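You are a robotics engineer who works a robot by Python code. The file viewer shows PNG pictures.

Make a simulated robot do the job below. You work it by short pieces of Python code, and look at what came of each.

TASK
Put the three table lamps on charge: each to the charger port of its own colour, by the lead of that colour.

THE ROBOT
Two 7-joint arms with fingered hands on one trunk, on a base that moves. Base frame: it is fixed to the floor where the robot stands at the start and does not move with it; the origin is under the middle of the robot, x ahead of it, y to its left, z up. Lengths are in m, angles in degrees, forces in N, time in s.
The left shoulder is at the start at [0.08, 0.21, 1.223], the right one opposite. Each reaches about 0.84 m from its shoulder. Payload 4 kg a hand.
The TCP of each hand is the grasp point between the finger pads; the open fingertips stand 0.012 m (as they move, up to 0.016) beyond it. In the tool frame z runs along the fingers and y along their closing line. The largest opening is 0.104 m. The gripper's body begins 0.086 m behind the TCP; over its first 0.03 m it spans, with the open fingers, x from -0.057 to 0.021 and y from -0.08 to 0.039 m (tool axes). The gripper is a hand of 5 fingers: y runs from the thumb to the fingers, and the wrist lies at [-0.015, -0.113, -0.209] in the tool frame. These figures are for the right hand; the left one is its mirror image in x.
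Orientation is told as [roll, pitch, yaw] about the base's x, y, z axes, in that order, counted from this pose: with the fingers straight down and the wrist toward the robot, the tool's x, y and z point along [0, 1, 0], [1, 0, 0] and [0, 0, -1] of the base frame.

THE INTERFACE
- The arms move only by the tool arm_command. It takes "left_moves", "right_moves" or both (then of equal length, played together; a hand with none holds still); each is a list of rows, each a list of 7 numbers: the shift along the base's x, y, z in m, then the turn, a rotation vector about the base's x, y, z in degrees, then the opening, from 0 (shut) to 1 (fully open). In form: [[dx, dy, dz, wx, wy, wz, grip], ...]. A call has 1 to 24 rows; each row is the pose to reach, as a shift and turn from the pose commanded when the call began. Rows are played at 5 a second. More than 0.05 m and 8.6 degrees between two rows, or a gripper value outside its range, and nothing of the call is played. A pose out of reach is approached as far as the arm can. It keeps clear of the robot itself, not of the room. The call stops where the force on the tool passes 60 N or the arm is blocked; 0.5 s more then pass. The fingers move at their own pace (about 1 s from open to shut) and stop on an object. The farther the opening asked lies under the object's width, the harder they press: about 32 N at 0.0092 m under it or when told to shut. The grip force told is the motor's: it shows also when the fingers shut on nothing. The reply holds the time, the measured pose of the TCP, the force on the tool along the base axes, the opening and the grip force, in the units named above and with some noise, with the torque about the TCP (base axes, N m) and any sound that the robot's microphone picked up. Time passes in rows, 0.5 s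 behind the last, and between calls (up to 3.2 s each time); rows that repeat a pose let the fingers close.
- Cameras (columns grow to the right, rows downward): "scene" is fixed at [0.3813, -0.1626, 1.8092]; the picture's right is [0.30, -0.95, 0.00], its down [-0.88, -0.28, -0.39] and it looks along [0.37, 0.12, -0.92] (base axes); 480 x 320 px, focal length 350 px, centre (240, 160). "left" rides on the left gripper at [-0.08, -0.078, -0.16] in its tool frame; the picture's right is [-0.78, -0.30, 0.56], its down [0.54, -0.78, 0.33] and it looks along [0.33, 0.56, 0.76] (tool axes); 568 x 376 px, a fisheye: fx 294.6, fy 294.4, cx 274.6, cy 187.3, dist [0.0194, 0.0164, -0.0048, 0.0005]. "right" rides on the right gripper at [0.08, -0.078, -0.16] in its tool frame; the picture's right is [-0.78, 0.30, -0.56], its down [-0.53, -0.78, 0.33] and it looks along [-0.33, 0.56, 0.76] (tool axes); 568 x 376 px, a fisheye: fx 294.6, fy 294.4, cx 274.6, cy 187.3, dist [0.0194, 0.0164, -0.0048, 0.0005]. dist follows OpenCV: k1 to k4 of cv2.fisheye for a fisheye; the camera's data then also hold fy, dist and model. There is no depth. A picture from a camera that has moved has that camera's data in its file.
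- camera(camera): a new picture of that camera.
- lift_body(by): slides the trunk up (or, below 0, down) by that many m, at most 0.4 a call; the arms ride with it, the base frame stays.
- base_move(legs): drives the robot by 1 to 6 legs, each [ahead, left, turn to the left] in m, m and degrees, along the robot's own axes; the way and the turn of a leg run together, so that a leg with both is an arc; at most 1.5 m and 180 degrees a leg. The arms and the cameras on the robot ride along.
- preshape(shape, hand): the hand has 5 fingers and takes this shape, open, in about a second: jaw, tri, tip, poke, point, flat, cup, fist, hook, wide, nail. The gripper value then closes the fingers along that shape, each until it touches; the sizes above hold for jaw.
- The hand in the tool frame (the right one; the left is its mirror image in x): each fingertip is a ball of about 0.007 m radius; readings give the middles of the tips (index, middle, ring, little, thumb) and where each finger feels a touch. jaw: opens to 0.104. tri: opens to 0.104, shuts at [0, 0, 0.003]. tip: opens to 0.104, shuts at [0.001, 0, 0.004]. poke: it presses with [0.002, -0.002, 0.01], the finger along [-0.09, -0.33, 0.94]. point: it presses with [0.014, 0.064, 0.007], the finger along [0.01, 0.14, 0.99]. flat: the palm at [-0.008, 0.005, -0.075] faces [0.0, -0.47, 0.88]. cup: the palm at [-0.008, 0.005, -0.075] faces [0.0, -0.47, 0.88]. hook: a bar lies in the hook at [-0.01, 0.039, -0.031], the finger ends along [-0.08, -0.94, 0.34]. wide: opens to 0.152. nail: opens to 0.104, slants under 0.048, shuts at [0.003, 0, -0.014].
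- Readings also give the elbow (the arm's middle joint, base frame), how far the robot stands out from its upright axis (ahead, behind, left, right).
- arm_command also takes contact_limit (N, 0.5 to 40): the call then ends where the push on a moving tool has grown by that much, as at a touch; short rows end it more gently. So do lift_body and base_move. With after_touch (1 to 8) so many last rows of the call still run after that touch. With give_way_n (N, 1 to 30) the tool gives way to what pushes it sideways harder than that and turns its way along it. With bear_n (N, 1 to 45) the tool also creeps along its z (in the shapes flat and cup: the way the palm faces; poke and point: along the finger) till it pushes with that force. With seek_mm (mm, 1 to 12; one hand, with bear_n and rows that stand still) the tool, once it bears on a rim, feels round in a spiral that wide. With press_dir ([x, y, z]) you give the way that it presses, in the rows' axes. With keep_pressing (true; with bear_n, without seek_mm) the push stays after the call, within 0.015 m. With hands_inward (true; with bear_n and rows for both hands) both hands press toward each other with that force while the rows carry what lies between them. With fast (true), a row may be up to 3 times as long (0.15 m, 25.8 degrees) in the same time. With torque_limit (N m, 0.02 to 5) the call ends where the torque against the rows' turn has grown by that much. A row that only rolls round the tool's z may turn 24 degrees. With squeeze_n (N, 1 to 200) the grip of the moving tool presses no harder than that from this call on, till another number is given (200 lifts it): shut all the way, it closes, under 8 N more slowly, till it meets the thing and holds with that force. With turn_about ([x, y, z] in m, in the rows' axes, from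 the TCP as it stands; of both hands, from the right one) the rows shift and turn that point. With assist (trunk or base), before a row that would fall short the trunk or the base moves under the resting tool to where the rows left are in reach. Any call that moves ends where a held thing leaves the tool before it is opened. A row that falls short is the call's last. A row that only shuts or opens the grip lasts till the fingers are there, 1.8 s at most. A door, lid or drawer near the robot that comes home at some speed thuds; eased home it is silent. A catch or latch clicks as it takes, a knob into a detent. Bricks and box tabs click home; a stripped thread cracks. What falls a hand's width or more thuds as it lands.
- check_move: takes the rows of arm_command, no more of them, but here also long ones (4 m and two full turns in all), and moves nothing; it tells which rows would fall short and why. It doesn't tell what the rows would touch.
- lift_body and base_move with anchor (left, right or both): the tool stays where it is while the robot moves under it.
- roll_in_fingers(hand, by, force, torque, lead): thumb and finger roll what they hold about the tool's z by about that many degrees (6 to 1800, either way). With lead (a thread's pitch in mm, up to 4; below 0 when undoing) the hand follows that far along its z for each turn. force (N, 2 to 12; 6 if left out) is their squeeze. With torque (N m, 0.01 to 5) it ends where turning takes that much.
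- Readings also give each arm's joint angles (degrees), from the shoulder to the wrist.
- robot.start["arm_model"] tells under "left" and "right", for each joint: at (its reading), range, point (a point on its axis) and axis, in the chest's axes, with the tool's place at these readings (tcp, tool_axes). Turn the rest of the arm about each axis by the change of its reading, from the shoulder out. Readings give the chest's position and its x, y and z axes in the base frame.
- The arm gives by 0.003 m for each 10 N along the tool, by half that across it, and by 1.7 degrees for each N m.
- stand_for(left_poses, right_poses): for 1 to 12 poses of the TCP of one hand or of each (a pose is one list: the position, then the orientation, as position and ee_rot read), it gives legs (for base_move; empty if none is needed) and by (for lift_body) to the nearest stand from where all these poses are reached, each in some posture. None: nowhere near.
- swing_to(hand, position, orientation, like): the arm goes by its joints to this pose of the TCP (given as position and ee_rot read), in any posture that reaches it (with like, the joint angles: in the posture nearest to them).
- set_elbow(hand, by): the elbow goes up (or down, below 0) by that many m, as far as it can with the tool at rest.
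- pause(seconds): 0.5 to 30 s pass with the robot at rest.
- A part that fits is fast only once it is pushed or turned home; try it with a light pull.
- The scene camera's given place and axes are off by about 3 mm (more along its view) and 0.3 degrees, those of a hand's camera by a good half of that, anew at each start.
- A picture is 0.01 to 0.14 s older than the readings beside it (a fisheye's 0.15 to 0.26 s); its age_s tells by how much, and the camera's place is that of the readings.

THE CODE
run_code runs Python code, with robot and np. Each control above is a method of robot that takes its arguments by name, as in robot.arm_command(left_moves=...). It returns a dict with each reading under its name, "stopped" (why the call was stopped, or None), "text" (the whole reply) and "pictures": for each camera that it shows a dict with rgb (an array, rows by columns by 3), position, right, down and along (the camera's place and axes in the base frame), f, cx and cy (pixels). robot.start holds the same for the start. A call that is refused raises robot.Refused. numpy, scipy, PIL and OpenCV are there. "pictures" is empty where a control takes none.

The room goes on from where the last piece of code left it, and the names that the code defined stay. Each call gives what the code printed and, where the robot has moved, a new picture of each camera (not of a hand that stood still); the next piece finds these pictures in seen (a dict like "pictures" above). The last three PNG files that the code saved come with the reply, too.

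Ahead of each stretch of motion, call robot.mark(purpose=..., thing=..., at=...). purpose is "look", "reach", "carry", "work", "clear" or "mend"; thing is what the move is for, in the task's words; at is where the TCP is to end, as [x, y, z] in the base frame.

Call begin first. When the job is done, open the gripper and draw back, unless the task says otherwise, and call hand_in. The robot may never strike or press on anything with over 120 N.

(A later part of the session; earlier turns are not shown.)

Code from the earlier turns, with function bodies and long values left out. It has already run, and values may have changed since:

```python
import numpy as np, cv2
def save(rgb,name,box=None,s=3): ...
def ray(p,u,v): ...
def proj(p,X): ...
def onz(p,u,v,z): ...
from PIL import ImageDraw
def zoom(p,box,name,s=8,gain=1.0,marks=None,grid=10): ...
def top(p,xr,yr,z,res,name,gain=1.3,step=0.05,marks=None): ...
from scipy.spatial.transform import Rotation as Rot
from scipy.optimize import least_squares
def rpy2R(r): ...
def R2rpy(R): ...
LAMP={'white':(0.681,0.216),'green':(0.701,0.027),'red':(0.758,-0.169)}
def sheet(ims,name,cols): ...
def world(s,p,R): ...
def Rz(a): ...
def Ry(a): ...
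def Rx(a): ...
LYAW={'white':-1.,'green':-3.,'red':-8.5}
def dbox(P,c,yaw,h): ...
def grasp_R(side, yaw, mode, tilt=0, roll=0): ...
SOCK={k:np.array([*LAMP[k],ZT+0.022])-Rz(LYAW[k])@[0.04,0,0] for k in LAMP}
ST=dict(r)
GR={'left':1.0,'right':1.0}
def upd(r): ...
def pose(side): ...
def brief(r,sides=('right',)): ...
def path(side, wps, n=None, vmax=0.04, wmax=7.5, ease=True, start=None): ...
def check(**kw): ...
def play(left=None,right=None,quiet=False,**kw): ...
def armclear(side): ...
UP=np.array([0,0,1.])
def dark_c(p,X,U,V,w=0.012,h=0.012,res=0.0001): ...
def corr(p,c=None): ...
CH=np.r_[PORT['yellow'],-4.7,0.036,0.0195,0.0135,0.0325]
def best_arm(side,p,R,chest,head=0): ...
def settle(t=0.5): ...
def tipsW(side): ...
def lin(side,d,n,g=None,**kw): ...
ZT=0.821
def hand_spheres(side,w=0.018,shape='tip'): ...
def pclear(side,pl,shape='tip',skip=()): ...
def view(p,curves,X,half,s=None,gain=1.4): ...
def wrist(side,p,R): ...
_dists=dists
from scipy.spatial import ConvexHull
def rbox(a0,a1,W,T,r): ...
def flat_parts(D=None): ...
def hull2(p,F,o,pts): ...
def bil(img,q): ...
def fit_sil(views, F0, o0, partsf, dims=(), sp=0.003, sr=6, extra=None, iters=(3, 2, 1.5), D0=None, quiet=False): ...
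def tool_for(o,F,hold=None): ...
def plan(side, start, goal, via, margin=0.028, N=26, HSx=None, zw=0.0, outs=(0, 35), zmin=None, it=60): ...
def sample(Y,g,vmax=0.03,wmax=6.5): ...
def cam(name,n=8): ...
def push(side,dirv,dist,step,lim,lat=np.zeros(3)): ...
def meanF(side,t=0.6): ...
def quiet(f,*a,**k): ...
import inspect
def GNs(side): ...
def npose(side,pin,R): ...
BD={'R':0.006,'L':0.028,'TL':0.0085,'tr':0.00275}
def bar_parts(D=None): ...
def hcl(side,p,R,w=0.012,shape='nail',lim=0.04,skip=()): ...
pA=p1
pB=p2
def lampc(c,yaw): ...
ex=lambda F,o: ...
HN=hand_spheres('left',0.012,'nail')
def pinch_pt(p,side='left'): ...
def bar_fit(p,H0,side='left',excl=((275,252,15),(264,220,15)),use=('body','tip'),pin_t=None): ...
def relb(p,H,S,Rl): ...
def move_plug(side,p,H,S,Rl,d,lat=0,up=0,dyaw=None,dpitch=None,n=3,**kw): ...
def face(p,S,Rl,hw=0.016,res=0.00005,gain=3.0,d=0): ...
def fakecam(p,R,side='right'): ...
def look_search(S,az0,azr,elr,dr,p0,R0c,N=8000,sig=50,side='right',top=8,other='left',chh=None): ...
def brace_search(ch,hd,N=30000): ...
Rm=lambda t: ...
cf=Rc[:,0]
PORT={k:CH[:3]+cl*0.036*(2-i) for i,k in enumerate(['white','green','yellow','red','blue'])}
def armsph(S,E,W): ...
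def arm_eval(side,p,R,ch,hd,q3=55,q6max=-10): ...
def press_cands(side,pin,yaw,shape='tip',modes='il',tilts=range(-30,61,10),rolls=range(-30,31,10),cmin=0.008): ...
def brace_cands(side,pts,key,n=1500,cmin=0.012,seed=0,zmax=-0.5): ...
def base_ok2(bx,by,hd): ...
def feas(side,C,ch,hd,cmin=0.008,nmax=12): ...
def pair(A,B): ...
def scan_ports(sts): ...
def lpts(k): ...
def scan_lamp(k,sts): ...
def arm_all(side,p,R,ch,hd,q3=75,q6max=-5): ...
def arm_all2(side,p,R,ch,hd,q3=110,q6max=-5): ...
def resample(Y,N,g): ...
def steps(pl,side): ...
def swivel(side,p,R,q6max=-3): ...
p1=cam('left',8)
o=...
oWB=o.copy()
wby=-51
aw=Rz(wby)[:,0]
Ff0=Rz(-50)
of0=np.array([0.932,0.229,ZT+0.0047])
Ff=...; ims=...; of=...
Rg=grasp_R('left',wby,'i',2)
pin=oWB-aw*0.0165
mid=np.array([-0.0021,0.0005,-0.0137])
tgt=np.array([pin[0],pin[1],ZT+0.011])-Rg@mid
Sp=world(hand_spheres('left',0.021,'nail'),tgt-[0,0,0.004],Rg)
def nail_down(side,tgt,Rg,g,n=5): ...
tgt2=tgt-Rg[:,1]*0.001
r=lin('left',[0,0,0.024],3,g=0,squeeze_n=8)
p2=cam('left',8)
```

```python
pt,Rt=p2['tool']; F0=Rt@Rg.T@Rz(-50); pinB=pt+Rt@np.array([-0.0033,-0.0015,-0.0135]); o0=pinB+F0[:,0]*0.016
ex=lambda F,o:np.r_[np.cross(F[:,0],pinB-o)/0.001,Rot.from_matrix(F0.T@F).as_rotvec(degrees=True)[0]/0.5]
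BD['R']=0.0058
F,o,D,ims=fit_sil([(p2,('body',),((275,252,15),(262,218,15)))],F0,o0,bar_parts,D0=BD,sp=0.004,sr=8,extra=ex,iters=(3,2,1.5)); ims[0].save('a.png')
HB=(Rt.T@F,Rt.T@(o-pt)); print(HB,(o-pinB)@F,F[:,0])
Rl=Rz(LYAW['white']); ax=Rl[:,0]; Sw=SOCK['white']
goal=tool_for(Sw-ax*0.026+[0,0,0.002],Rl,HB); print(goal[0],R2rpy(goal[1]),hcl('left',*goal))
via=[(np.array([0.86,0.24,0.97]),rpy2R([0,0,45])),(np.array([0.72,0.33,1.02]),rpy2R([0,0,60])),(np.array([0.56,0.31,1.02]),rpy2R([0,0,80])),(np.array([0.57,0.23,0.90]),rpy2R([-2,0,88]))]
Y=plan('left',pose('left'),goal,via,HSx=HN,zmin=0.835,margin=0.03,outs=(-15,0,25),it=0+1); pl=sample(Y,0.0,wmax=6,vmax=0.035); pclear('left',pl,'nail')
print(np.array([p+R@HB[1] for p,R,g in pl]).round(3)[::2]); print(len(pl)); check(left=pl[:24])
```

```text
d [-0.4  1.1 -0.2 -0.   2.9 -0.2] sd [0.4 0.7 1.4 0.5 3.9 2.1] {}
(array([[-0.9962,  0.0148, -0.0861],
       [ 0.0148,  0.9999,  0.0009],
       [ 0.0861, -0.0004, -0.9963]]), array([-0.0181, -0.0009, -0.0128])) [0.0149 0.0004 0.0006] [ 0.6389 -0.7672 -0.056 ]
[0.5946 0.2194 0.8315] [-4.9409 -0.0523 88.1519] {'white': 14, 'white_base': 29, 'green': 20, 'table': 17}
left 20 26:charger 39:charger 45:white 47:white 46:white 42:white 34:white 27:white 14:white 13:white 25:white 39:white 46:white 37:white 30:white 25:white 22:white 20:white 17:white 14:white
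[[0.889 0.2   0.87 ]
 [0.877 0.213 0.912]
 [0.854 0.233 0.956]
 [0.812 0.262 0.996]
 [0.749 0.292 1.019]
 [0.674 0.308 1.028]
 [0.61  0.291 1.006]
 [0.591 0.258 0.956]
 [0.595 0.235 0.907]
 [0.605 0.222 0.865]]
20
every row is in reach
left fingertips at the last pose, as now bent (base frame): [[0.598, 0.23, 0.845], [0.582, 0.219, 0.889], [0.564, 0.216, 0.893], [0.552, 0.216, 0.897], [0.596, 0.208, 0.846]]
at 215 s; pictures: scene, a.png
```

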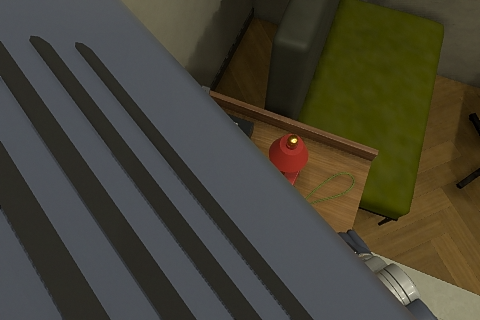

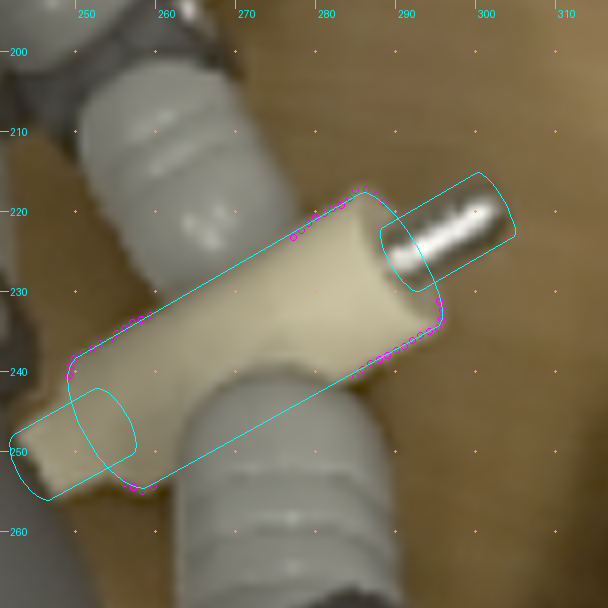

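```python
HB=(HB[0]@Ry(-2),HB[1]+[0,0,-0.0004]); goal=tool_for(Sw-ax*0.028+[0,0,0.003],Rl,HB); print(R2rpy(goal[1]))
via=[(np.array([0.86,0.24,0.97]),rpy2R([0,0,45])),(np.array([0.73,0.35,1.04]),rpy2R([0,0,60])),(np.array([0.54,0.33,1.03]),rpy2R([0,0,80])),(np.array([0.555,0.23,0.90]),rpy2R([-2,0,88]))]
Y=plan('left',pose('left'),goal,via,HSx=HN,zmin=0.835,margin=0.032,outs=(-15,0,25),it=1); pl=sample(Y,0.0,wmax=6,vmax=0.033); pclear('left',pl,'nail')
P_o=np.array([p+R@HB[1] for p,R,g in pl]); print(P_o.round(3)[::2],len(pl)); check(left=pl[:24])
ch=np.array(ST['chest position']);hd=ST['robot x, y, heading'][2]
print([(lambda a:a and a[0])(arm_all2('left',p,R,ch,hd)) for p,R,g in pl]); swivel('left',*goal)
```

```text
[-2.9411 -0.0227 88.1506]
left 23 26:charger 37:charger 45:white 47:white 48:white 48:white 45:white 42:white 38:white 32:white 34:white 43:white 53:wall 63:wall 59:white 47:white 37:white 34:white 26:white 24:white 20:white 17:white 13:white
[[0.89  0.2   0.869]
 [0.88  0.212 0.908]
 [0.862 0.231 0.949]
 [0.832 0.257 0.99 ]
 [0.784 0.29  1.021]
 [0.721 0.318 1.039]
 [0.65  0.326 1.041]
 [0.594 0.305 1.013]
 [0.577 0.27  0.967]
 [0.58  0.244 0.922]
 [0.593 0.227 0.882]
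 [0.61  0.218 0.847]] 23
every row is in reach
left fingertips at the last pose, as now bent (base frame): [[0.596, 0.23, 0.846], [0.581, 0.219, 0.89], [0.564, 0.216, 0.895], [0.551, 0.216, 0.9], [0.594, 0.208, 0.847]]
[31, 36, 40, 43, 47, 54, 62, 72, 81, 91, 103, 116, None, None, None, None, None, None, None, None, None, None, None]
[]
at 215 s; pictures: scene
```

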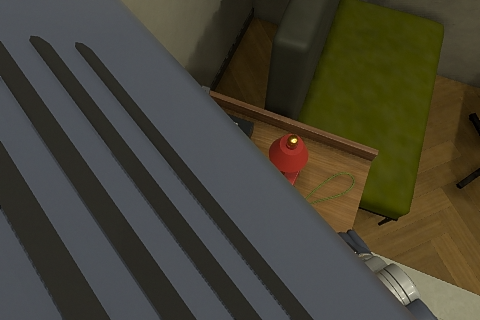

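```python
for j in (12,15,19,22):
    p,R,g=pl[j]; Q,E,c,lim=best_arm('left',p,R,ch,hd); m=(Q[:,5]<0)&(np.abs(Q[:,2])<147); i=np.where(m)[0]; i=i[np.argsort(Q[i,2])][::5]
    print(j); 
    for k in i: print('   ',Q[k].round().astype(int).tolist(),int(c[k]*1000),E[k].round(2))
```

```text
12
    [90, -13, -9, 111, -11, -63, 14] 128 [ 0.42 -0.02  1.17]
    [18, -21, 47, 111, -6, -66, 37] 128 [0.34 0.06 1.18]
    [5, -27, 53, 111, -4, -67, 46] 128 [0.32 0.09 1.2 ]
    [-4, -34, 56, 111, -2, -67, 55] 128 [0.3  0.13 1.22]
    [-8, 41, 124, 111, -14, -54, -33] 115 [ 0.63 -0.07  1.24]
    [2, 51, 126, 111, -13, -51, -48] 128 [ 0.68 -0.05  1.28]
    [11, 61, 129, 111, -11, -48, -64] 128 [ 0.72 -0.02  1.33]
    [23, 73, 136, 111, -7, -45, -86] 128 [0.75 0.03 1.39]
    [35, 84, 145, 111, -2, -44, -110] 128 [0.76 0.1  1.44]
15
    [101, -29, -8, 111, -14, -46, 18] 129 [ 0.42 -0.1   1.21]
    [58, -30, 15, 111, -17, -52, 44] 129 [ 0.32 -0.04  1.21]
    [24, -38, 29, 111, -16, -58, 68] 129 [0.26 0.05 1.23]
    [13, -42, 32, 111, -15, -60, 77] 129 [0.25 0.09 1.25]
    [-10, -54, 33, 111, -12, -65, 100] 129 [0.25 0.19 1.3 ]
    [-10, 48, 147, 111, 3, -41, -48] 116 [ 0.65 -0.08  1.27]
19
    [107, -35, -14, 94, -34, -27, 40] 86 [ 0.43 -0.13  1.22]
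    [74, -32, -3, 94, -39, -39, 67] 86 [ 0.35 -0.07  1.21]
    [-102, -63, 5, 94, 22, -68, -164] 86 [0.62 0.28 1.34]
    [32, -33, 11, 94, -36, -52, 92] 86 [0.28 0.03 1.22]
    [14, -36, 17, 94, -32, -58, 103] 86 [0.27 0.09 1.23]
    [2, -38, 19, 94, -29, -62, 110] 86 [0.27 0.13 1.24]
    [-9, -41, 21, 94, -25, -65, 117] 86 [0.28 0.17 1.24]
    [-29, -46, 22, 94, -17, -71, 132] 86 [0.32 0.24 1.26]
22
    [105, -30, -19, 80, -55, -25, 68] 41 [ 0.43 -0.1   1.21]
    [71, -26, -8, 80, -51, -38, 86] 41 [ 0.36 -0.05  1.2 ]
    [34, -26, 7, 80, -43, -49, 102] 41 [0.32 0.03 1.2 ]
    [12, -27, 14, 80, -38, -56, 111] 41 [0.31 0.09 1.2 ]
    [-7, -30, 20, 80, -31, -61, 121] 41 [0.32 0.14 1.21]
    [-19, -33, 22, 80, -26, -64, 127] 41 [0.33 0.17 1.22]
    [-49, -40, 23, 80, -11, -70, 147] 41 [0.39 0.25 1.24]
at 215 s; pictures: none, as the robot has not moved
```

```python
r=play(left=pl[:-1]+[(goal[0]+[-0.003,0,0.002],goal[1],0.0)]); settle(); armclear('left')
p3=cam('left',10); save(p3['rgb'],'l.png',s=2)
EXi=((275,252,15),(262,218,15))
view(p3,lampc(LAMP['white'],LYAW['white']),Sw+[0.0,0.0,0.0],110,4,1.5).save('a.png')
```

```text
stopped: None t 220.1
  left [0.5914, 0.2206, 0.8326] [-3.3, -0.1, 88.5] F [-0.4, -0.3, -0.6] T [0.0, -0.03, 0.03] w 0.0064 gf 7.9 
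   q [78.7, -26.2, -10.4, 80.3, -51.7, -34.2, 81.9] E [0.3712, -0.065, 1.2002]
  # left_touch: [[-0.004, 0.0042, -0.0143], -, -, -, [-0.0034, -0.0067, -0.0146]]
  # left joints allow a turn about the tool's z of: [20.0, -120.0]
left arm {'white': 75, 'green': 35}
left hand {'white': 12, 'white_base': 31, 'green': 21, 'table': 0}
at 221 s; pictures: scene, left, l.png, a.png
```

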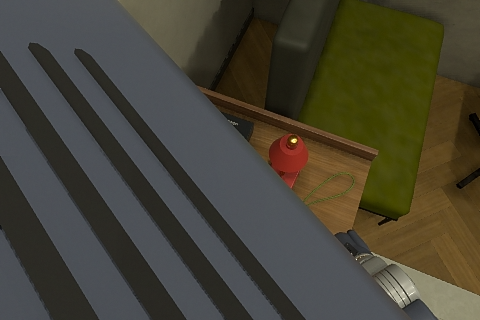

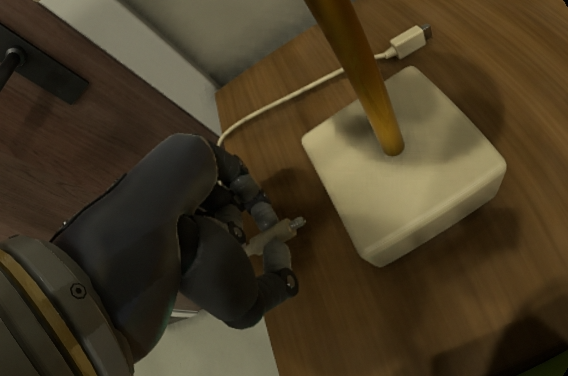

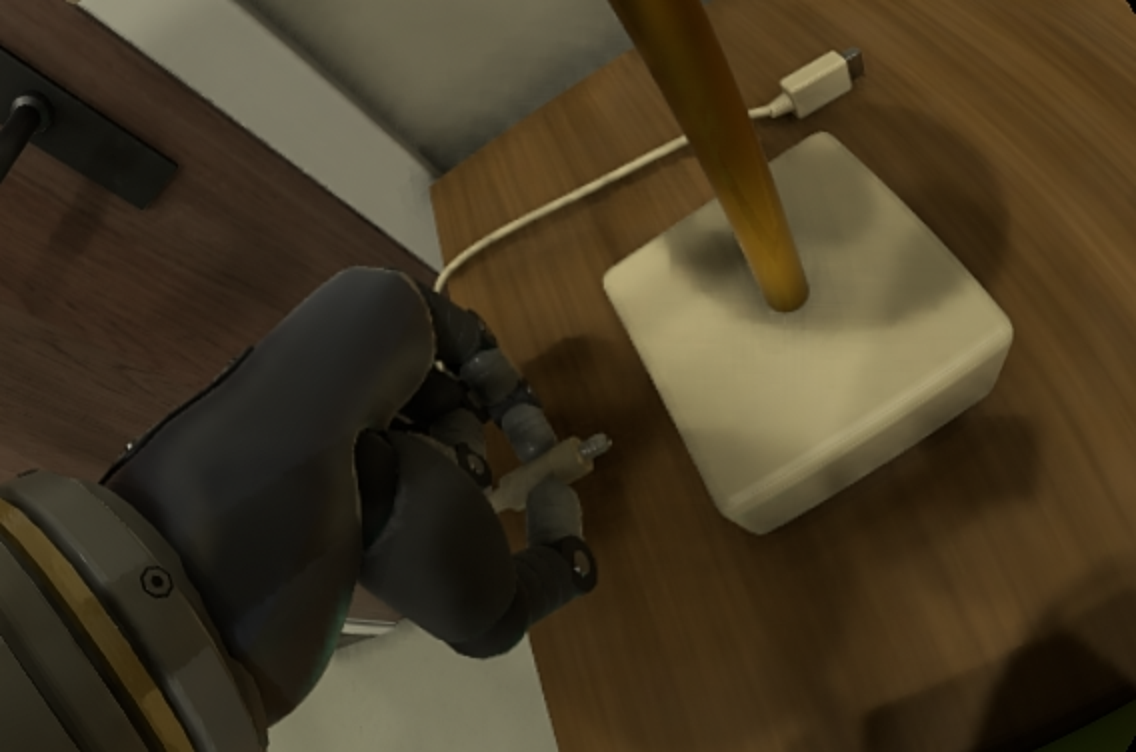

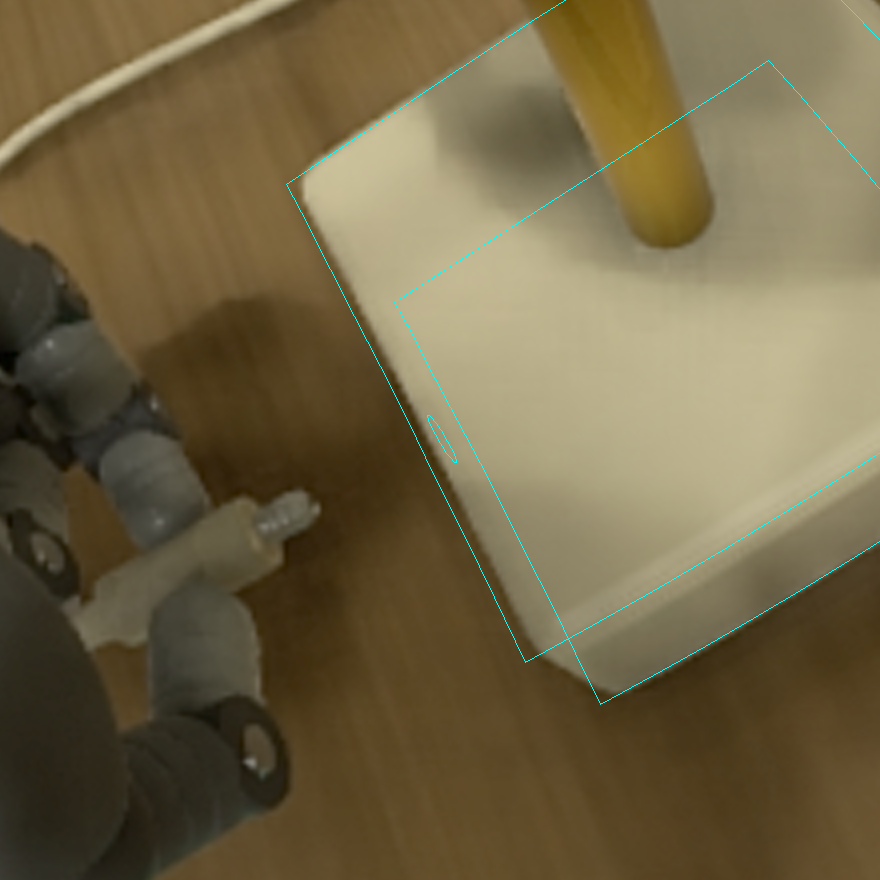

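```python
LD={'a':0.04,'b':0.04,'h':0.043,'r':0.004}
def lamp_parts(D=None):
    D=D or LD; P=rbox(-D['a'],D['a'],2*D['b'],D['h'],D['r']); P[:,2]+=D['h']/2; return {'base':P}
def ledges(p,F,o,parts,excl,rng):
    pc=corr(p); h,uv=hull2(pc,F,o,parts['base']); V=uv[h.vertices]; V=np.r_[V,V[:1]]; s=np.r_[0,np.cumsum(np.linalg.norm(np.diff(V,axis=0),axis=1))]
    return V
def dense_box(D):
    a,b,h,r=D['a'],D['b'],D['h'],D['r']; t=np.linspace(-1,1,21); E=[]
    for s1 in (-1,1):
        for s2 in (-1,1):
            E+= [np.c_[t*(a-r),np.full(21,s1*(b-r)),np.full(21,h/2+s2*(h/2-r))],np.c_[np.full(21,s1*(a-r)),t*(b-r),np.full(21,h/2+s2*(h/2-r))],np.c_[np.full(21,s1*(a-r)),np.full(21,s2*(b-r)),h/2+t*(h/2-r)]]
    return np.concatenate(E)
def box_sd(p,uv,c,yaw,D):
    # signed distance (m) of pixel rays from the rounded box
    pc=corr(p); R=Rz(yaw); hs=np.array([D['a'],D['b'],D['h']/2])-D['r']; cc=np.array(c)+[0,0,D['h']/2]
    o=np.array(pc['position']); d=np.array([ray(pc,u,v)[1] for u,v in uv])@R; oo=(o-cc)@R; t0=-(d@oo); lo=t0-0.12; hi=t0+0.12
    def sd(t):
        q=np.abs(oo+d*t[:,None])-hs; return np.linalg.norm(np.maximum(q,0),axis=1)+np.minimum(q.max(1),0)
    for i in range(40):
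        m1=lo+(hi-lo)/3; m2=hi-(hi-lo)/3; k=sd(m1)<sd(m2); hi=np.where(k,m2,hi); lo=np.where(k,lo,m1)
    return sd(lo)-D['r']
def box_outline(p,c,yaw,D,n=160):
    pc=corr(p); R=Rz(yaw); P=(lamp_parts(D)['base']@R.T+c); o=np.array(pc['position']); z=np.array(c)+[0,0,D['h']/2]-o; z/=np.linalg.norm(z); x=np.cross(z,UP); x/=np.linalg.norm(x); y=np.cross(z,x)
    v=P-o; q=np.c_[v@x,v@y]/(v@z)[:,None]; h=ConvexHull(q); V=q[h.vertices]; V=np.r_[V,V[:1]]; s=np.r_[0,np.cumsum(np.linalg.norm(np.diff(V,axis=0),axis=1))]; t=np.linspace(0,s[-1],n,endpoint=False)
    Q=np.c_[np.interp(t,s,V[:,0]),np.interp(t,s,V[:,1])]; N=h.equations[(Q@h.equations[:,:2].T+h.equations[:,2]).argmax(1),:2]
    f=lambda Q:proj(pc,o+0.2*(z+Q[:,:1]*x+Q[:,1:]*y)); uv=f(Q); nn=f(Q+N*1e-3)-uv; return uv,nn/np.linalg.norm(nn,axis=1)[:,None]
from scipy.spatial import ConvexHull
def fit_box(p,c,yaw,D,dims=(),excl=(),iters=(8,4,2.5),thr=10,sz=0.0015):
    x=np.zeros(4+len(dims)); img=p['rgb'].astype(float)
    def unp(x):
        D2=dict(D)
        for i,k in enumerate(dims): D2[k]+=x[4+i]*1e-3
        return np.array(c)+x[:3]*1e-3,yaw+x[3],D2
    for rng in iters:
        uv,N=box_outline(p,*unp(x)); ok=(uv[:,0]>10)&(uv[:,0]<557)&(uv[:,1]>10)&(uv[:,1]<365)
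        for e in excl: ok&=np.hypot(uv[:,0]-e[0],uv[:,1]-e[1])>e[2]
        uv,N=uv[ok],N[ok]; ds=np.arange(-rng-0.75,rng+0.76,0.25); S_=bil(img,uv[:,None]+ds[None,:,None]*N[:,None]); g=np.linalg.norm(S_[:,6:]-S_[:,:-6],axis=2); j=g.argmax(1); k=(g.max(1)>thr)&(j>0)&(j<g.shape[1]-1); E=(uv+ds[3:-3][j][:,None]*N)[k]
        def f(x):
            e=box_sd(p,E,*unp(x))/0.0004; return np.r_[np.sign(e)*np.sqrt(np.log1p(e*e))*0.6,x[:2]/8,x[2]*1e-3/sz,x[3]/5,x[4:]/2]
        x=least_squares(f,x,jac=lambda x:np.stack([(f(x+0.02*d)-f(x-0.02*d))/0.04 for d in np.eye(len(x))],1),max_nfev=12).x
    c2,y2,D2=unp(x); print('d',x.round(1),'n',len(E),'rms %.2f'%(np.median(np.abs(box_sd(p,E,c2,y2,D2)))*1000),{k:round(D2[k]*1000,1) for k in dims})
    uv,_=box_outline(p,c2,y2,D2,300); box=(int(uv[:,0].min())-8,int(uv[:,1].min())-8,int(uv[:,0].max())+8,int(uv[:,1].max())+8); sc=4
    im=zoom(p,box,None,sc,1.5,marks=E,grid=20); d=ImageDraw.Draw(im); d.line([((a-box[0]+.5)*sc-.5,(b-box[1]+.5)*sc-.5) for a,b in np.r_[uv,uv[:1]]],fill='cyan')
    return c2,y2,D2,im
cw,yw,Dw,im=fit_box(p3,np.r_[LAMP['white'],ZT],LYAW['white'],LD,dims=('a','b','h','r'),excl=((370,85,22),))
ims=[im]
for p in (pA,pB):
    c2,y2,D2,im=fit_box(p,np.r_[LAMP['red'],ZT],LYAW['red'],Dw,excl=((320,10,25),)); ims.append(im)
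    uv,a=dark_c(corr(p),SOCK['red'],-Rz(y2)[:,1],-UP); o_,d_=ray(corr(p),*uv); R=Rz(y2); oo=(o_-c2)@R; dd=d_@R; print('socket in lamp',(oo+dd*(-D2['a']-oo[0])/dd[0]).round(4),c2,y2)
print(cw,yw); sheet(ims,'a.png',3)
```

```text
d [ 2.9  1.   0.6  0.3  2.1  1.9 -0.2  0.5] n 149 rms 0.06 {'a': np.float64(42.1), 'b': np.float64(41.9), 'h': np.float64(42.8), 'r': np.float64(4.5)}
d [ 2.4 -0.6  1.7 -0.7] n 108 rms 0.14 {}
socket in lamp [-0.0421  0.0008  0.0222] [ 0.7584 -0.1711  0.8227] -9.194209167203372
d [ 1.3 -0.2  1.3 -0.3] n 98 rms 0.17 {}
socket in lamp [-0.0421  0.0009  0.0226] [ 0.7573 -0.1707  0.8223] -8.781569521280614
[0.6805 0.2178 0.8216] -0.6639487544381796
at 221 s; pictures: none, as the robot has not moved
```

```python
LD=Dw; LAMP['white']=(cw[0],cw[1]); LYAW['white']=yw; Rl=Rz(yw); ax=Rl[:,0]; Rch=Rl
def sock_of(c,yaw): return c+Rz(yaw)@[-LD['a'],0.0003,0.0222]
Sw=sock_of(cw,yw); SOCK['white']=Sw
H2,im=bar_fit(p3,HB,excl=EXi,use=('body',)); relb(p3,H2,Sw,Rl)
robot.mark(purpose='work',thing='white lead, lamp plug into the white lamp',at=[0.618,0.219,0.831])
r=move_plug('left',p3,H2,Sw,Rl,-0.004,0,0.0003,dpitch=0,n=3); brief(r,('left',)); settle(); print(ST['left_mean force']); armclear('left')
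p4=cam('left',10); c2,y2,_,im2=fit_box(p4,cw,yw,LD,excl=((370,85,25),(303,220,16)),iters=(4,2.5),sz=0.0005); Sw2=sock_of(c2,y2)
H3,im=bar_fit(p4,H2,excl=EXi,use=('body',)); relb(p4,H3,Sw2,Rl)
sheet([im,im2],'a.png',2)
```

```text
d [ 0.2 -0.3 -0.2 -0.   1.9 -0.5] sd [0.3 0.6 1.1 0.5 3.  1.6] {}
tip rel socket [-22.6   0.4   2.9] yaw -0.6 pitch(up) -1.6
stopped: None t 222.2
  left [0.6098, 0.22, 0.8304] [-3.2, 0.0, 88.8] F [-0.3, 0.4, -0.2] T [0.0, 0.01, 0.02] w 0.0064 gf 7.8 
   q [79.4, -23.7, -14.1, 78.2, -52.9, -37.1, 84.8] E [0.3776, -0.0551, 1.1916]
  # left_touch: [[-0.0043, 0.0045, -0.0141], -, -, -, [-0.0026, -0.0074, -0.0138]]
  # left joints allow a turn about the tool's z of: [30.0, -120.0]
[0.1, 0.09, -0.11]
left arm {'white': 63, 'green': 18}
left hand {'white': 11, 'white_base': 15, 'green': 21, 'table': -1}
d [ 0.7 -1.5  1.1  0. ] n 129 rms 0.07 {}
d [ 0.1 -0.3  0.2 -0.   0.4 -0.4] sd [0.3 0.6 1.2 0.5 3.2 1.7] {}
tip rel socket [-4.2  0.  -0.1] yaw -0.5 pitch(up) -2.0
at 223 s; pictures: scene, left, a.png
```

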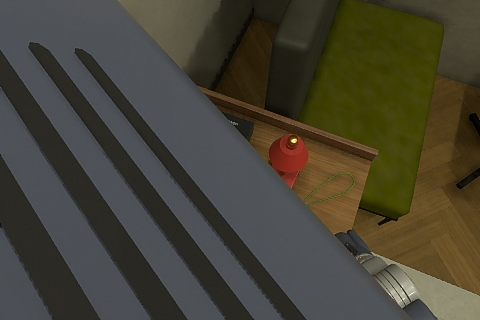

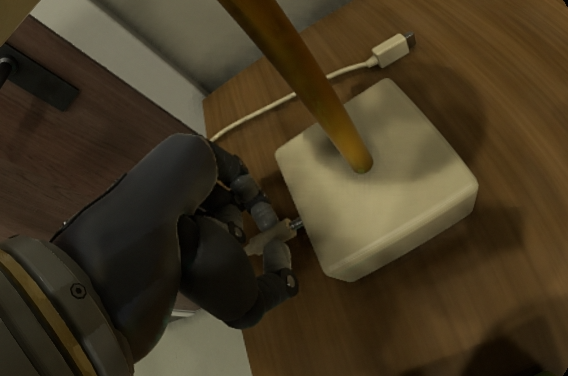

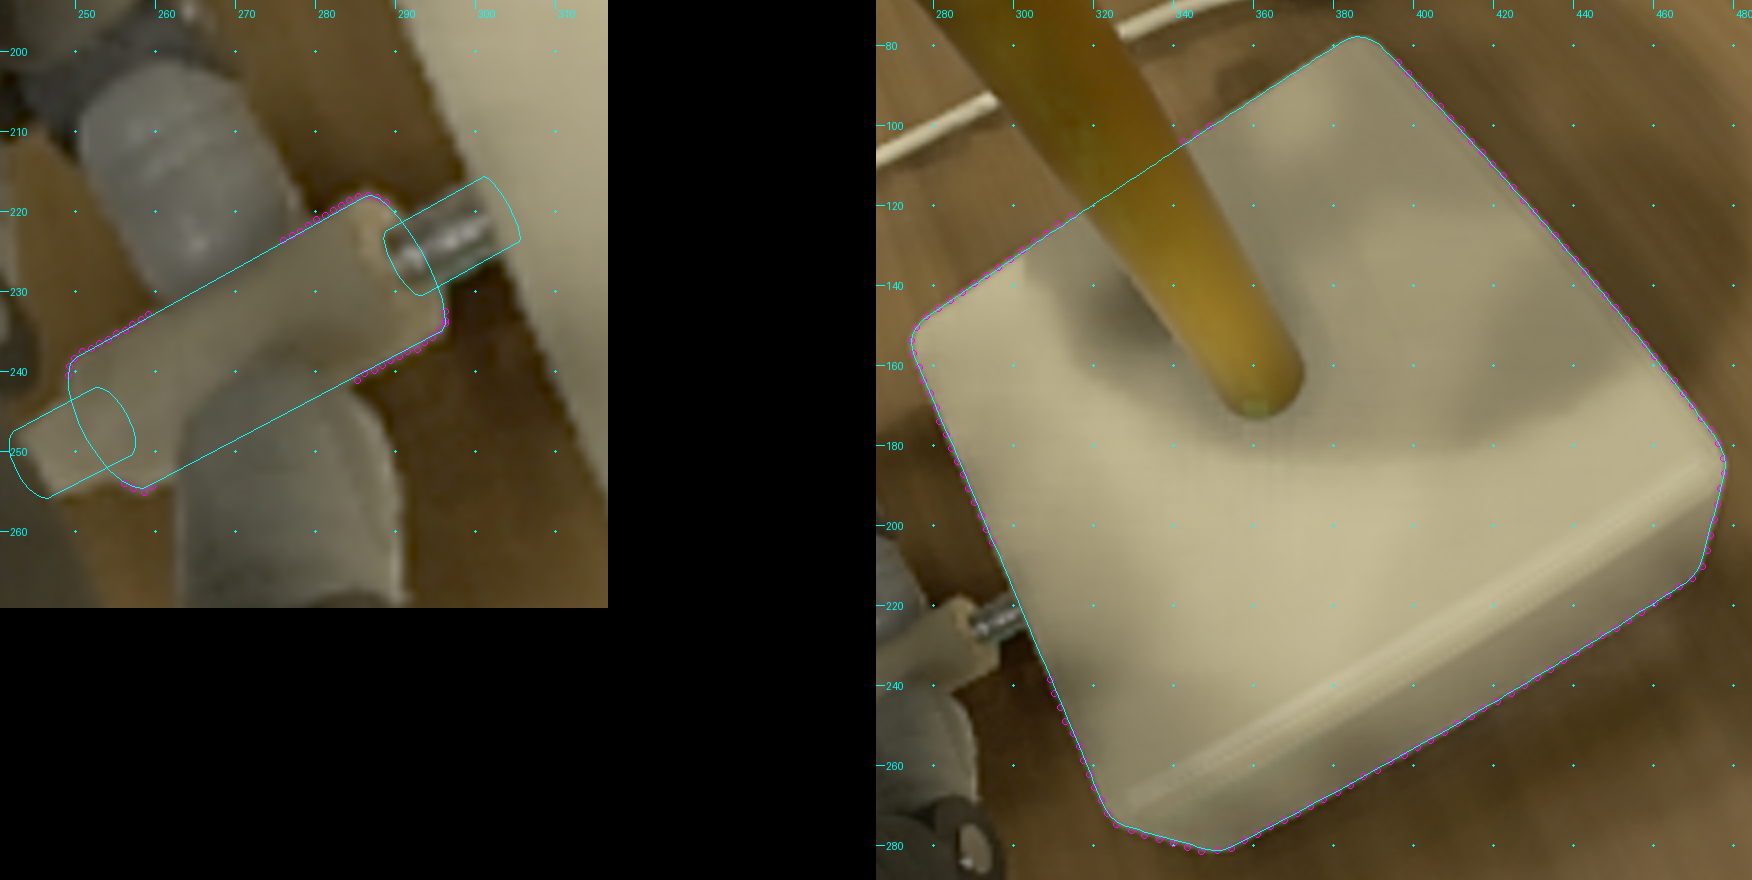

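```python
Sw=Sw2; cw=c2
r=push('left',ax,0.0105,0.0015,2.5,lat=np.array([0,0,0.0004])); f=meanF('left')
p5=cam('left',10); c2,y2,_,im2=fit_box(p5,cw,yw,LD,excl=((360,85,25),(298,224,18)),iters=(4,2.5),sz=0.0005); Sw2=sock_of(c2,y2)
H3,im=bar_fit(p5,H2,excl=EXi+((300,222,10),),use=('body',)); relb(p5,H3,Sw2,Rl); armclear('left')
im.save('a.png')
```

```text
moved along 4.0 mm stop: stopped in row 6 (left hand): the force on the tool changed  F [-1.9, 0.2, -0.3] ['left_touch: [[-0.004, 0.0034, -0.0139], -, -, -, [-0.0029, -0.0065, -0.0142]]']
mean F (ahead,left,up) [-1.65  0.14 -0.06] T [-0.03, 0.0, -0.04] 0.0063
d [-0.9  0.3 -0.3  0.1] n 126 rms 0.06 {}
d [-0.1 -0.3  0.5 -0.  -0.7 -0.4] sd [0.3 0.6 1.1 0.5 3.1 1.6] {}
tip rel socket [ 1.4 -0.1  0.7] yaw -0.5 pitch(up) -0.9
left arm {'white': 60, 'green': 14}
left hand {'white': 11, 'white_base': 12, 'green': 22, 'table': 0}
at 225 s; pictures: scene, left, a.png
```

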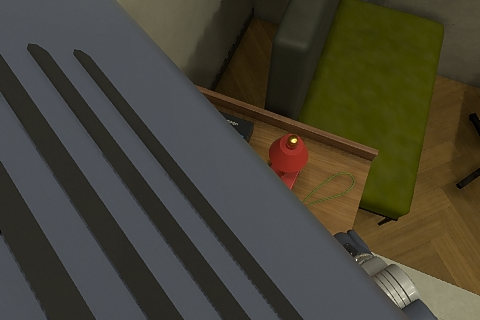

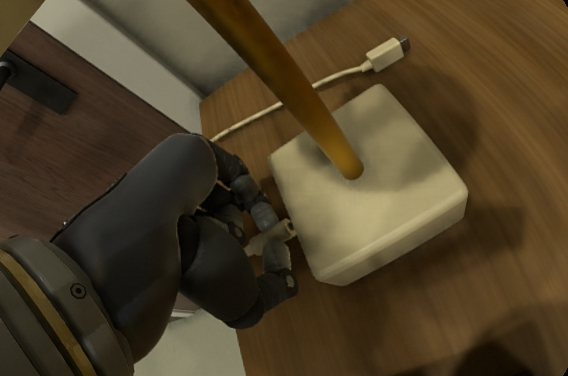

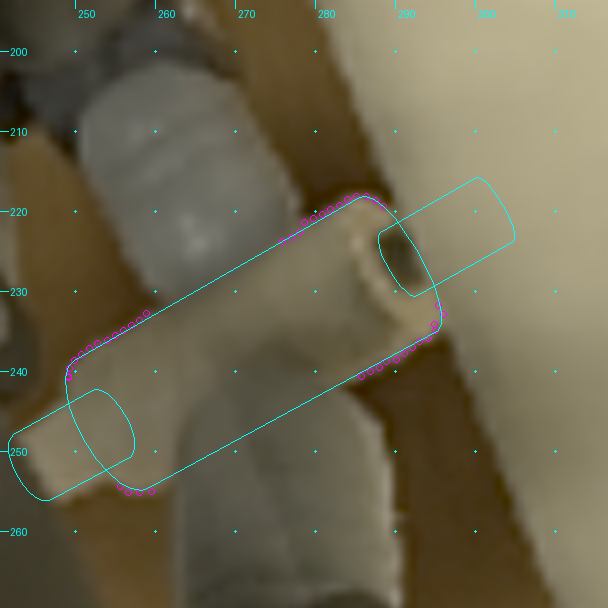

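```python
P0=pose('left')[0]
r=upd(robot.arm_command(left_moves=[[0,0,0,0,0,0,0]]*3,bear_n=7.5,seek_mm=2.5,press_dir=[float(x) for x in ax],squeeze_n=12)); brief(r,('left',)); print(((pose('left')[0]-P0)@Rl*1000).round(1)); f=meanF('left')
p6=cam('left',10); c2,y2,_,im2=fit_box(p6,cw,yw,LD,excl=((355,85,25),(292,226,20)),iters=(4,2.5),sz=0.0005); Sw2=sock_of(c2,y2)
H3,im=bar_fit(p6,H2,excl=EXi+((296,224,14),),use=('body',)); relb(p6,H3,Sw2,Rl); armclear('left')
im.save('a.png')
```

```text
stopped: stopped in row 3 (left hand): it sank and bears again, or is held from two sides; the commanded pose is now the measured one t 242.2
  left [0.6204, 0.2204, 0.8314] [-4.8, -0.2, 89.0] F [-2.8, -0.2, 0.8] T [0.0, -0.02, -0.04] w 0.0057 gf 12.4 
   q [78.0, -22.6, -14.7, 77.6, -53.0, -37.5, 87.4] E [0.3812, -0.0472, 1.1906]
  # left_mean force: [-5.44, 0.01, 0.46]
  # left_touch: [[-0.0059, 0.0035, -0.0126], -, -, -, [-0.0043, -0.0078, -0.0132]]
  # right_mean force: [-0.02, -0.03, -0.03]
  # left joints allow a turn about the tool's z of: [360.0, -120.0]
  # the left tool went since the first touch: [0.0047, -0.0005, 0.0003]
  # heard: snap
  # stopped in row 3 (left hand): it sank and bears again, or is held from two sides; the commanded pose is now the measured one
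[ 6.6  0.4 -0.1]
mean F (ahead,left,up) [-2.66 -0.29  0.51] T [0.01, -0.08, -0.03] 0.0057
d [ 0.4  0.7  0.1 -0. ] n 128 rms 0.07 {}
d [-0.1 -0.6 -0.3 -0.   1.1 -0.7] sd [0.5 0.7 1.3 0.5 3.8 2. ] {}
tip rel socket [ 7.  -0.2  0.6] yaw -0.7 pitch(up) -1.1
left arm {'white': 59, 'green': 12}
left hand {'white': 12, 'white_base': 6, 'green': 19, 'table': 0}
at 243 s; pictures: scene, left, a.png
```

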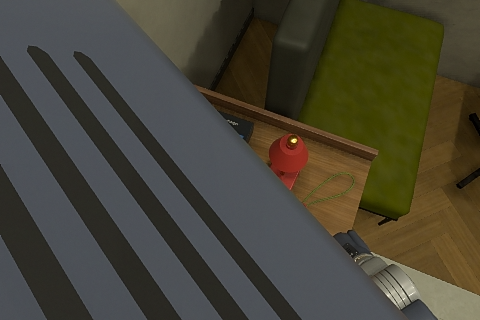

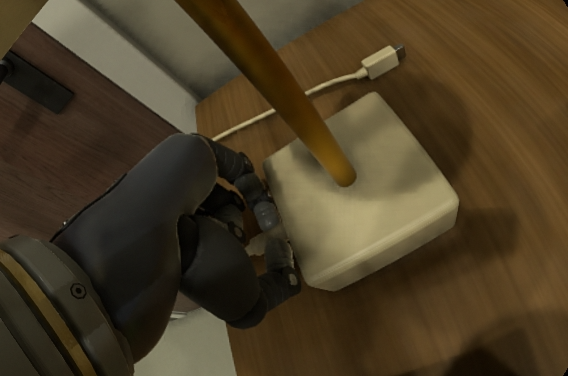

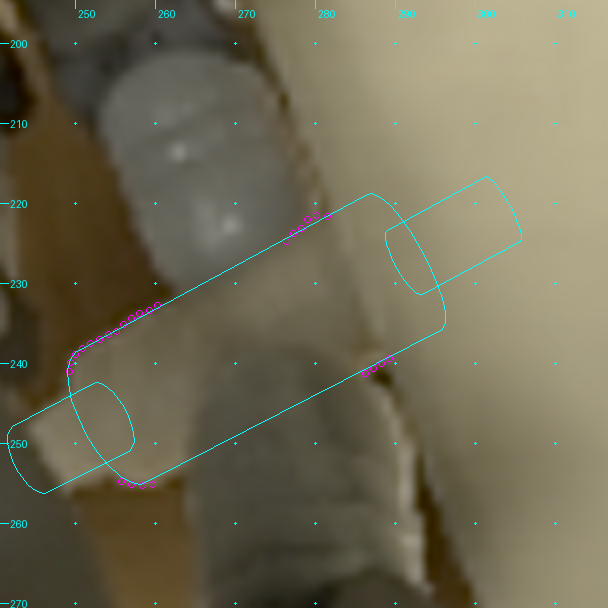

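```python
P0=pose('left')[0]
r=lin('left',-ax*0.004,2); f=meanF('left',0.5); print(((pose('left')[0]-P0)@Rl*1000).round(1),[l for l in r['text'].split('\n') if 'heard' in l])
p7=cam('left',10); c2,y2,_,im2=fit_box(p7,cw,yw,LD,excl=((355,85,25),(290,226,25),(275,190,20),(300,265,20)),iters=(4,2.5),sz=0.0005); Sw2=sock_of(c2,y2)
H3,im=bar_fit(p7,H2,excl=EXi+((296,224,14),),use=('body',)); relb(p7,H3,Sw2,Rl)
a=onz(corr(p3),424,35,ZT+0.0047); b=onz(corr(p3),393,50,ZT+0.0047); yf=np.degrees(np.arctan2(*(a-b)[1::-1])); print(a,b,yf)
Ff,of,D,ims=fit_sil([(p3,('body','tip'),()),(p7,('body','tip'),())],Rz(yf),a,flat_parts,sp=0.005,sr=10,extra=lambda F,o:np.r_[(o[2]-ZT-0.0047)/0.0005,F[2,0]/0.02,F[2,1]/0.05],iters=(6,4,2,1.5)); yf=np.degrees(np.arctan2(Ff[1,0],Ff[0,0])); print(of,yf)
sheet(ims+[top(corr(p3),(0.52,0.85),(0.15,0.42),0.823,0.00055,None,1.6)],'a.png',3)
```

```text
mean F (ahead,left,up) [ 2.2  -0.5   1.56] T [-0.01, 0.04, 0.03] 0.0057
[ 0.4 -1.1 -0.6] []
d [-0.7  0.2 -0.2  0. ] n 106 rms 0.07 {}
d [ 0.4 -0.5 -0.2 -0.  -0.4 -0.5] sd [0.4 0.7 1.3 0.5 3.7 2. ] {}
tip rel socket [ 6.6 -0.3  0. ] yaw -0.5 pitch(up) 0.4
[0.7674 0.3081 0.8257] [0.738  0.3129 0.8257] -9.114229512039977
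d [-2.7  2.8  0.1  3.7  0.5  6.2] sd [0.3 0.5 0.5 1.5 1.  1.1] {}
[0.7647 0.311  0.8258] -2.9396589638505968
at 244 s; pictures: scene, a.png
```

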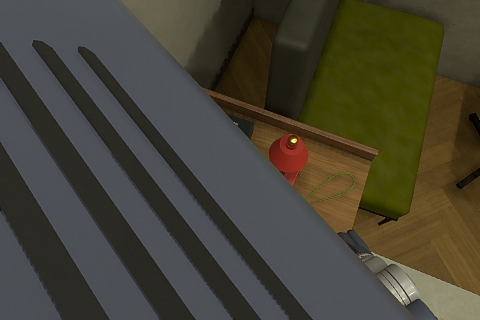

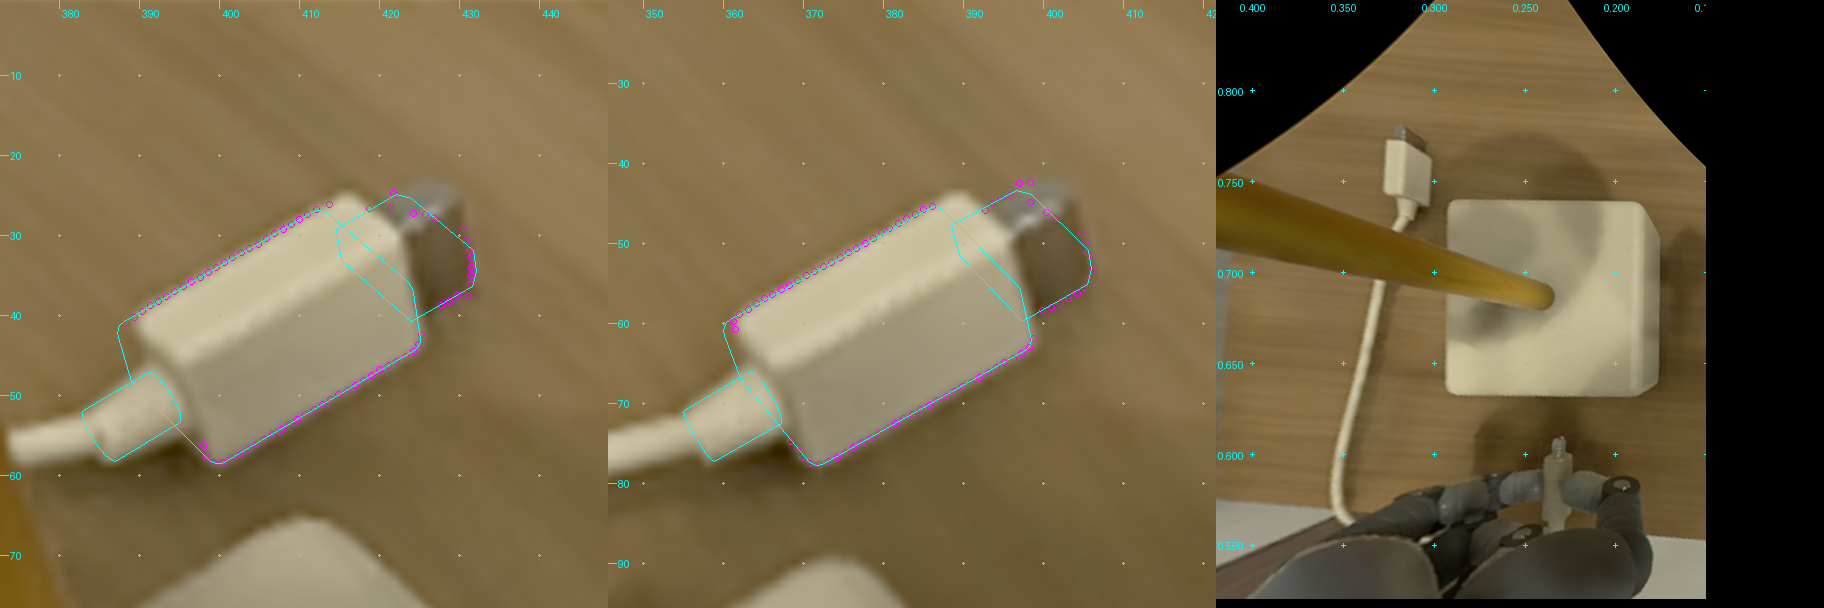

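```python
Ff,of,D,ims=fit_sil([(p3,('body','tip'),()),(p7,('body','tip'),())],Rz(-3)@Rx(90),np.array([0.765,0.306,ZT+0.0082]),flat_parts,sp=0.005,sr=10,extra=lambda F,o:np.r_[(o[2]-ZT-0.0082)/0.0007,F[2,0]/0.03],iters=(5,3,2,1.5)); yf=np.degrees(np.arctan2(Ff[1,0],Ff[0,0])); print(of,yf,Ff.round(2)); sheet(ims,'a.png',2)
LAMP['red']=(0.758,-0.171); LYAW['red']=-9
src=inspect.getsource(_dists).replace('np.array([0.04,0.04,0.0215])','np.array([0.042,0.042,0.0215])').replace('def dists','def _dists'); exec(src)
pinF=of-Ff[:,0]*0.019+[0,-0.012,0]; pinF[2]=ZT+0.007
for t in (-5,-10,-15,-20,-25,-30):
    row=[]
    for dy in (-10,0,10,20,30):
        R=grasp_R('left',yf+dy,'i',t); p=npose('left',pinF,R); d=hcl('left',p,R,0.026,skip=('table',),lim=1); k=min(d,key=d.get); row.append('%d:%s %s'%(d[k],k[:7],wrist('left',p,R).round(2)[:2]))
    print(t,' | '.join(row))
for t in (0,-5,-10,-15,-20,-25):
    R=grasp_R('left',CH[3],'i',t); print(t,[hcl('left',npose('left',PORT['white']-cf*d+[0,0,0.002],R),R,0.014,skip=('table',),lim=0.03) for d in (0.02,0.036)])
```

```text
d [-0.6  1.5 -0.2  0.3  0.2 -0.5] sd [0.3 0.6 0.6 1.5 1.  1. ] {}
[0.7644 0.3075 0.829 ] -2.7857719887753105 [[ 1.    0.01 -0.05]
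 [-0.05 -0.01 -1.  ]
 [-0.01  1.   -0.  ]]
-5 -45:white [0.72 0.19] | -29:white [0.74 0.18] | -14:white [0.76 0.18] | -1:white [0.78 0.19] | 12:white [0.8 0.2]
-10 -31:white [0.74 0.18] | -15:white [0.76 0.18] | -2:white [0.78 0.19] | 11:white [0.79 0.19] | 14:white_b [0.81 0.2 ]
-15 -16:white [0.75 0.18] | -2:white [0.77 0.18] | 11:white [0.79 0.19] | 23:white_b [0.81 0.2 ] | 17:white_b [0.83 0.21]
-20 -2:white [0.77 0.18] | 11:white [0.79 0.18] | 20:white_b [0.81 0.19] | 25:white_b [0.83 0.2 ] | 20:white_b [0.84 0.22]
-25 8:white_b [0.79 0.17] | 15:white_b [0.81 0.18] | 20:white_b [0.83 0.19] | 25:white_b [0.84 0.21] | 23:white_b [0.86 0.23]
-30 9:white_b [0.8  0.17] | 15:white_b [0.82 0.18] | 20:white_b [0.84 0.19] | 25:white_b [0.86 0.21] | 26:white_b [0.87 0.23]
0 [{'green': 16, 'charger': 8}, {'white_base': 22, 'green': 0, 'charger': 21}]
-5 [{'charger': 5}, {'white_base': 26, 'green': 14, 'charger': 18}]
-10 [{'charger': 3}, {'green': 28, 'charger': 15}]
-15 [{'charger': 1}, {'charger': 11}]
-20 [{'charger': -1}, {'charger': 7}]
-25 [{'charger': -4}, {'charger': 3}]
at 244 s; pictures: a.png
```

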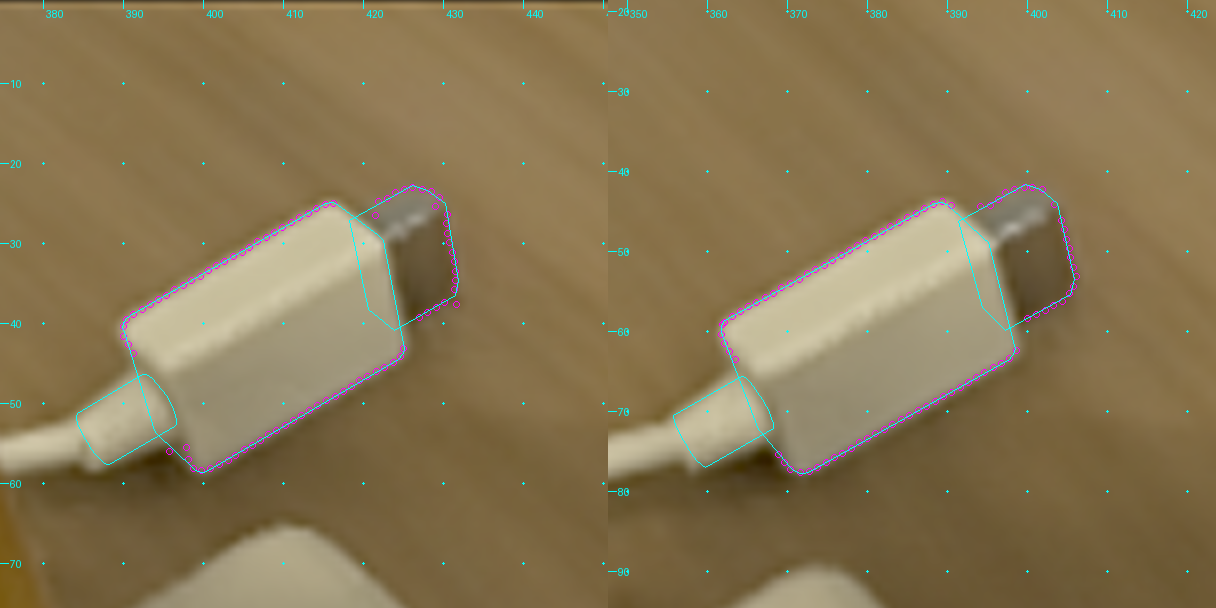

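```python
oE=of.copy(); yE=yf
Rk=grasp_R('left',yE+21,'i',-12); pinK=oE-Rz(yE)[:,0]*0.017; pinK[2]=ZT+0.045; pk=npose('left',pinK,Rk); print(pk,R2rpy(Rk),hcl('left',pk,Rk,0.03))
low=npose('left',pinF,Rk); print(hcl('left',low,Rk,0.028)); swivel('left',low,Rk); swivel('left',pk,Rk)
pl0,Rl0=pose('left'); s1=(pl0+[-0.012,0,0.022],Rl0)
via=[(np.array([0.565,0.24,0.93]),rpy2R([-3,0,88])),(np.array([0.56,0.32,1.04]),rpy2R([0,0,88])),(np.array([0.72,0.335,1.05]),rpy2R([0,0,92])),(np.array([0.81,0.31,0.98]),rpy2R([8,0,104]))]
HN3=hand_spheres('left',0.03,'nail')
Y=plan('left',s1,(pk,Rk),via,HSx=HN3,margin=0.03,outs=(-15,0,15),it=25); pl=[(pl0+[0.001,0,0],Rl0,0.17),(pl0+[-0.002,0,0.008],Rl0,0.2),(s1[0],Rl0,0.22)]+sample(Y,[0.22,0.29],vmax=0.036); pclear('left',pl,'nail')
print(np.array([a[0] for a in pl]).round(3)[::2],len(pl)); check(left=pl[:24])
```

```text
[0.7421 0.3071 0.8527] [ 12.       0.     108.2142] {'white': 15, 'white_base': 32, 'table': 37}
{'white': 17, 'white_base': 21, 'table': 0}
[(-117, 9, [0.61, 0.21, 1.25]), (-104, 0, [0.6, 0.21, 1.24]), (-90, -5, [0.58, 0.2, 1.22]), (-75, -8, [0.57, 0.18, 1.21]), (-58, -5, [0.56, 0.16, 1.2]), (-39, 0, [0.56, 0.14, 1.19]), (-19, 3, [0.56, 0.12, 1.18]), (2, 10, [0.57, 0.1, 1.18]), (24, 17, [0.58, 0.08, 1.19]), (44, 25, [0.6, 0.06, 1.19]), (62, 27, [0.61, 0.05, 1.2]), (78, 33, [0.63, 0.04, 1.21]), (93, 36, [0.65, 0.04, 1.23]), (107, 36, [0.67, 0.04, 1.24])]
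[(-116, 25, [0.59, 0.25, 1.27]), (-104, 14, [0.57, 0.24, 1.25]), (-90, 3, [0.56, 0.22, 1.23]), (-75, -3, [0.54, 0.2, 1.21]), (-58, -5, [0.54, 0.17, 1.19]), (-37, 0, [0.54, 0.14, 1.18]), (-13, 10, [0.55, 0.11, 1.18]), (13, 20, [0.56, 0.08, 1.18]), (37, 28, [0.58, 0.06, 1.18]), (58, 30, [0.6, 0.04, 1.19]), (75, 35, [0.62, 0.02, 1.21]), (90, 49, [0.65, 0.01, 1.23]), (104, 49, [0.67, 0.02, 1.25]), (116, 49, [0.69, 0.03, 1.27])]
left 17 3:white_b 8:white_b 19:white 26:white 30:white 31:white 30:white 33:white 31:white 31:white 30:wall 30:white 34:white 30:white 23:white 16:white 15:white
[[0.622 0.219 0.831]
 [0.609 0.219 0.853]
 [0.593 0.236 0.892]
 [0.589 0.268 0.94 ]
 [0.613 0.314 0.99 ]
 [0.683 0.342 1.   ]
 [0.733 0.327 0.952]
 [0.746 0.313 0.898]
 [0.742 0.307 0.853]] 17
every row is in reach
left fingertips at the last pose, as now bent (base frame): [[0.744, 0.318, 0.865], [0.744, 0.307, 0.912], [0.729, 0.3, 0.921], [0.721, 0.295, 0.93], [0.751, 0.298, 0.866]]
at 244 s; pictures: scene
```

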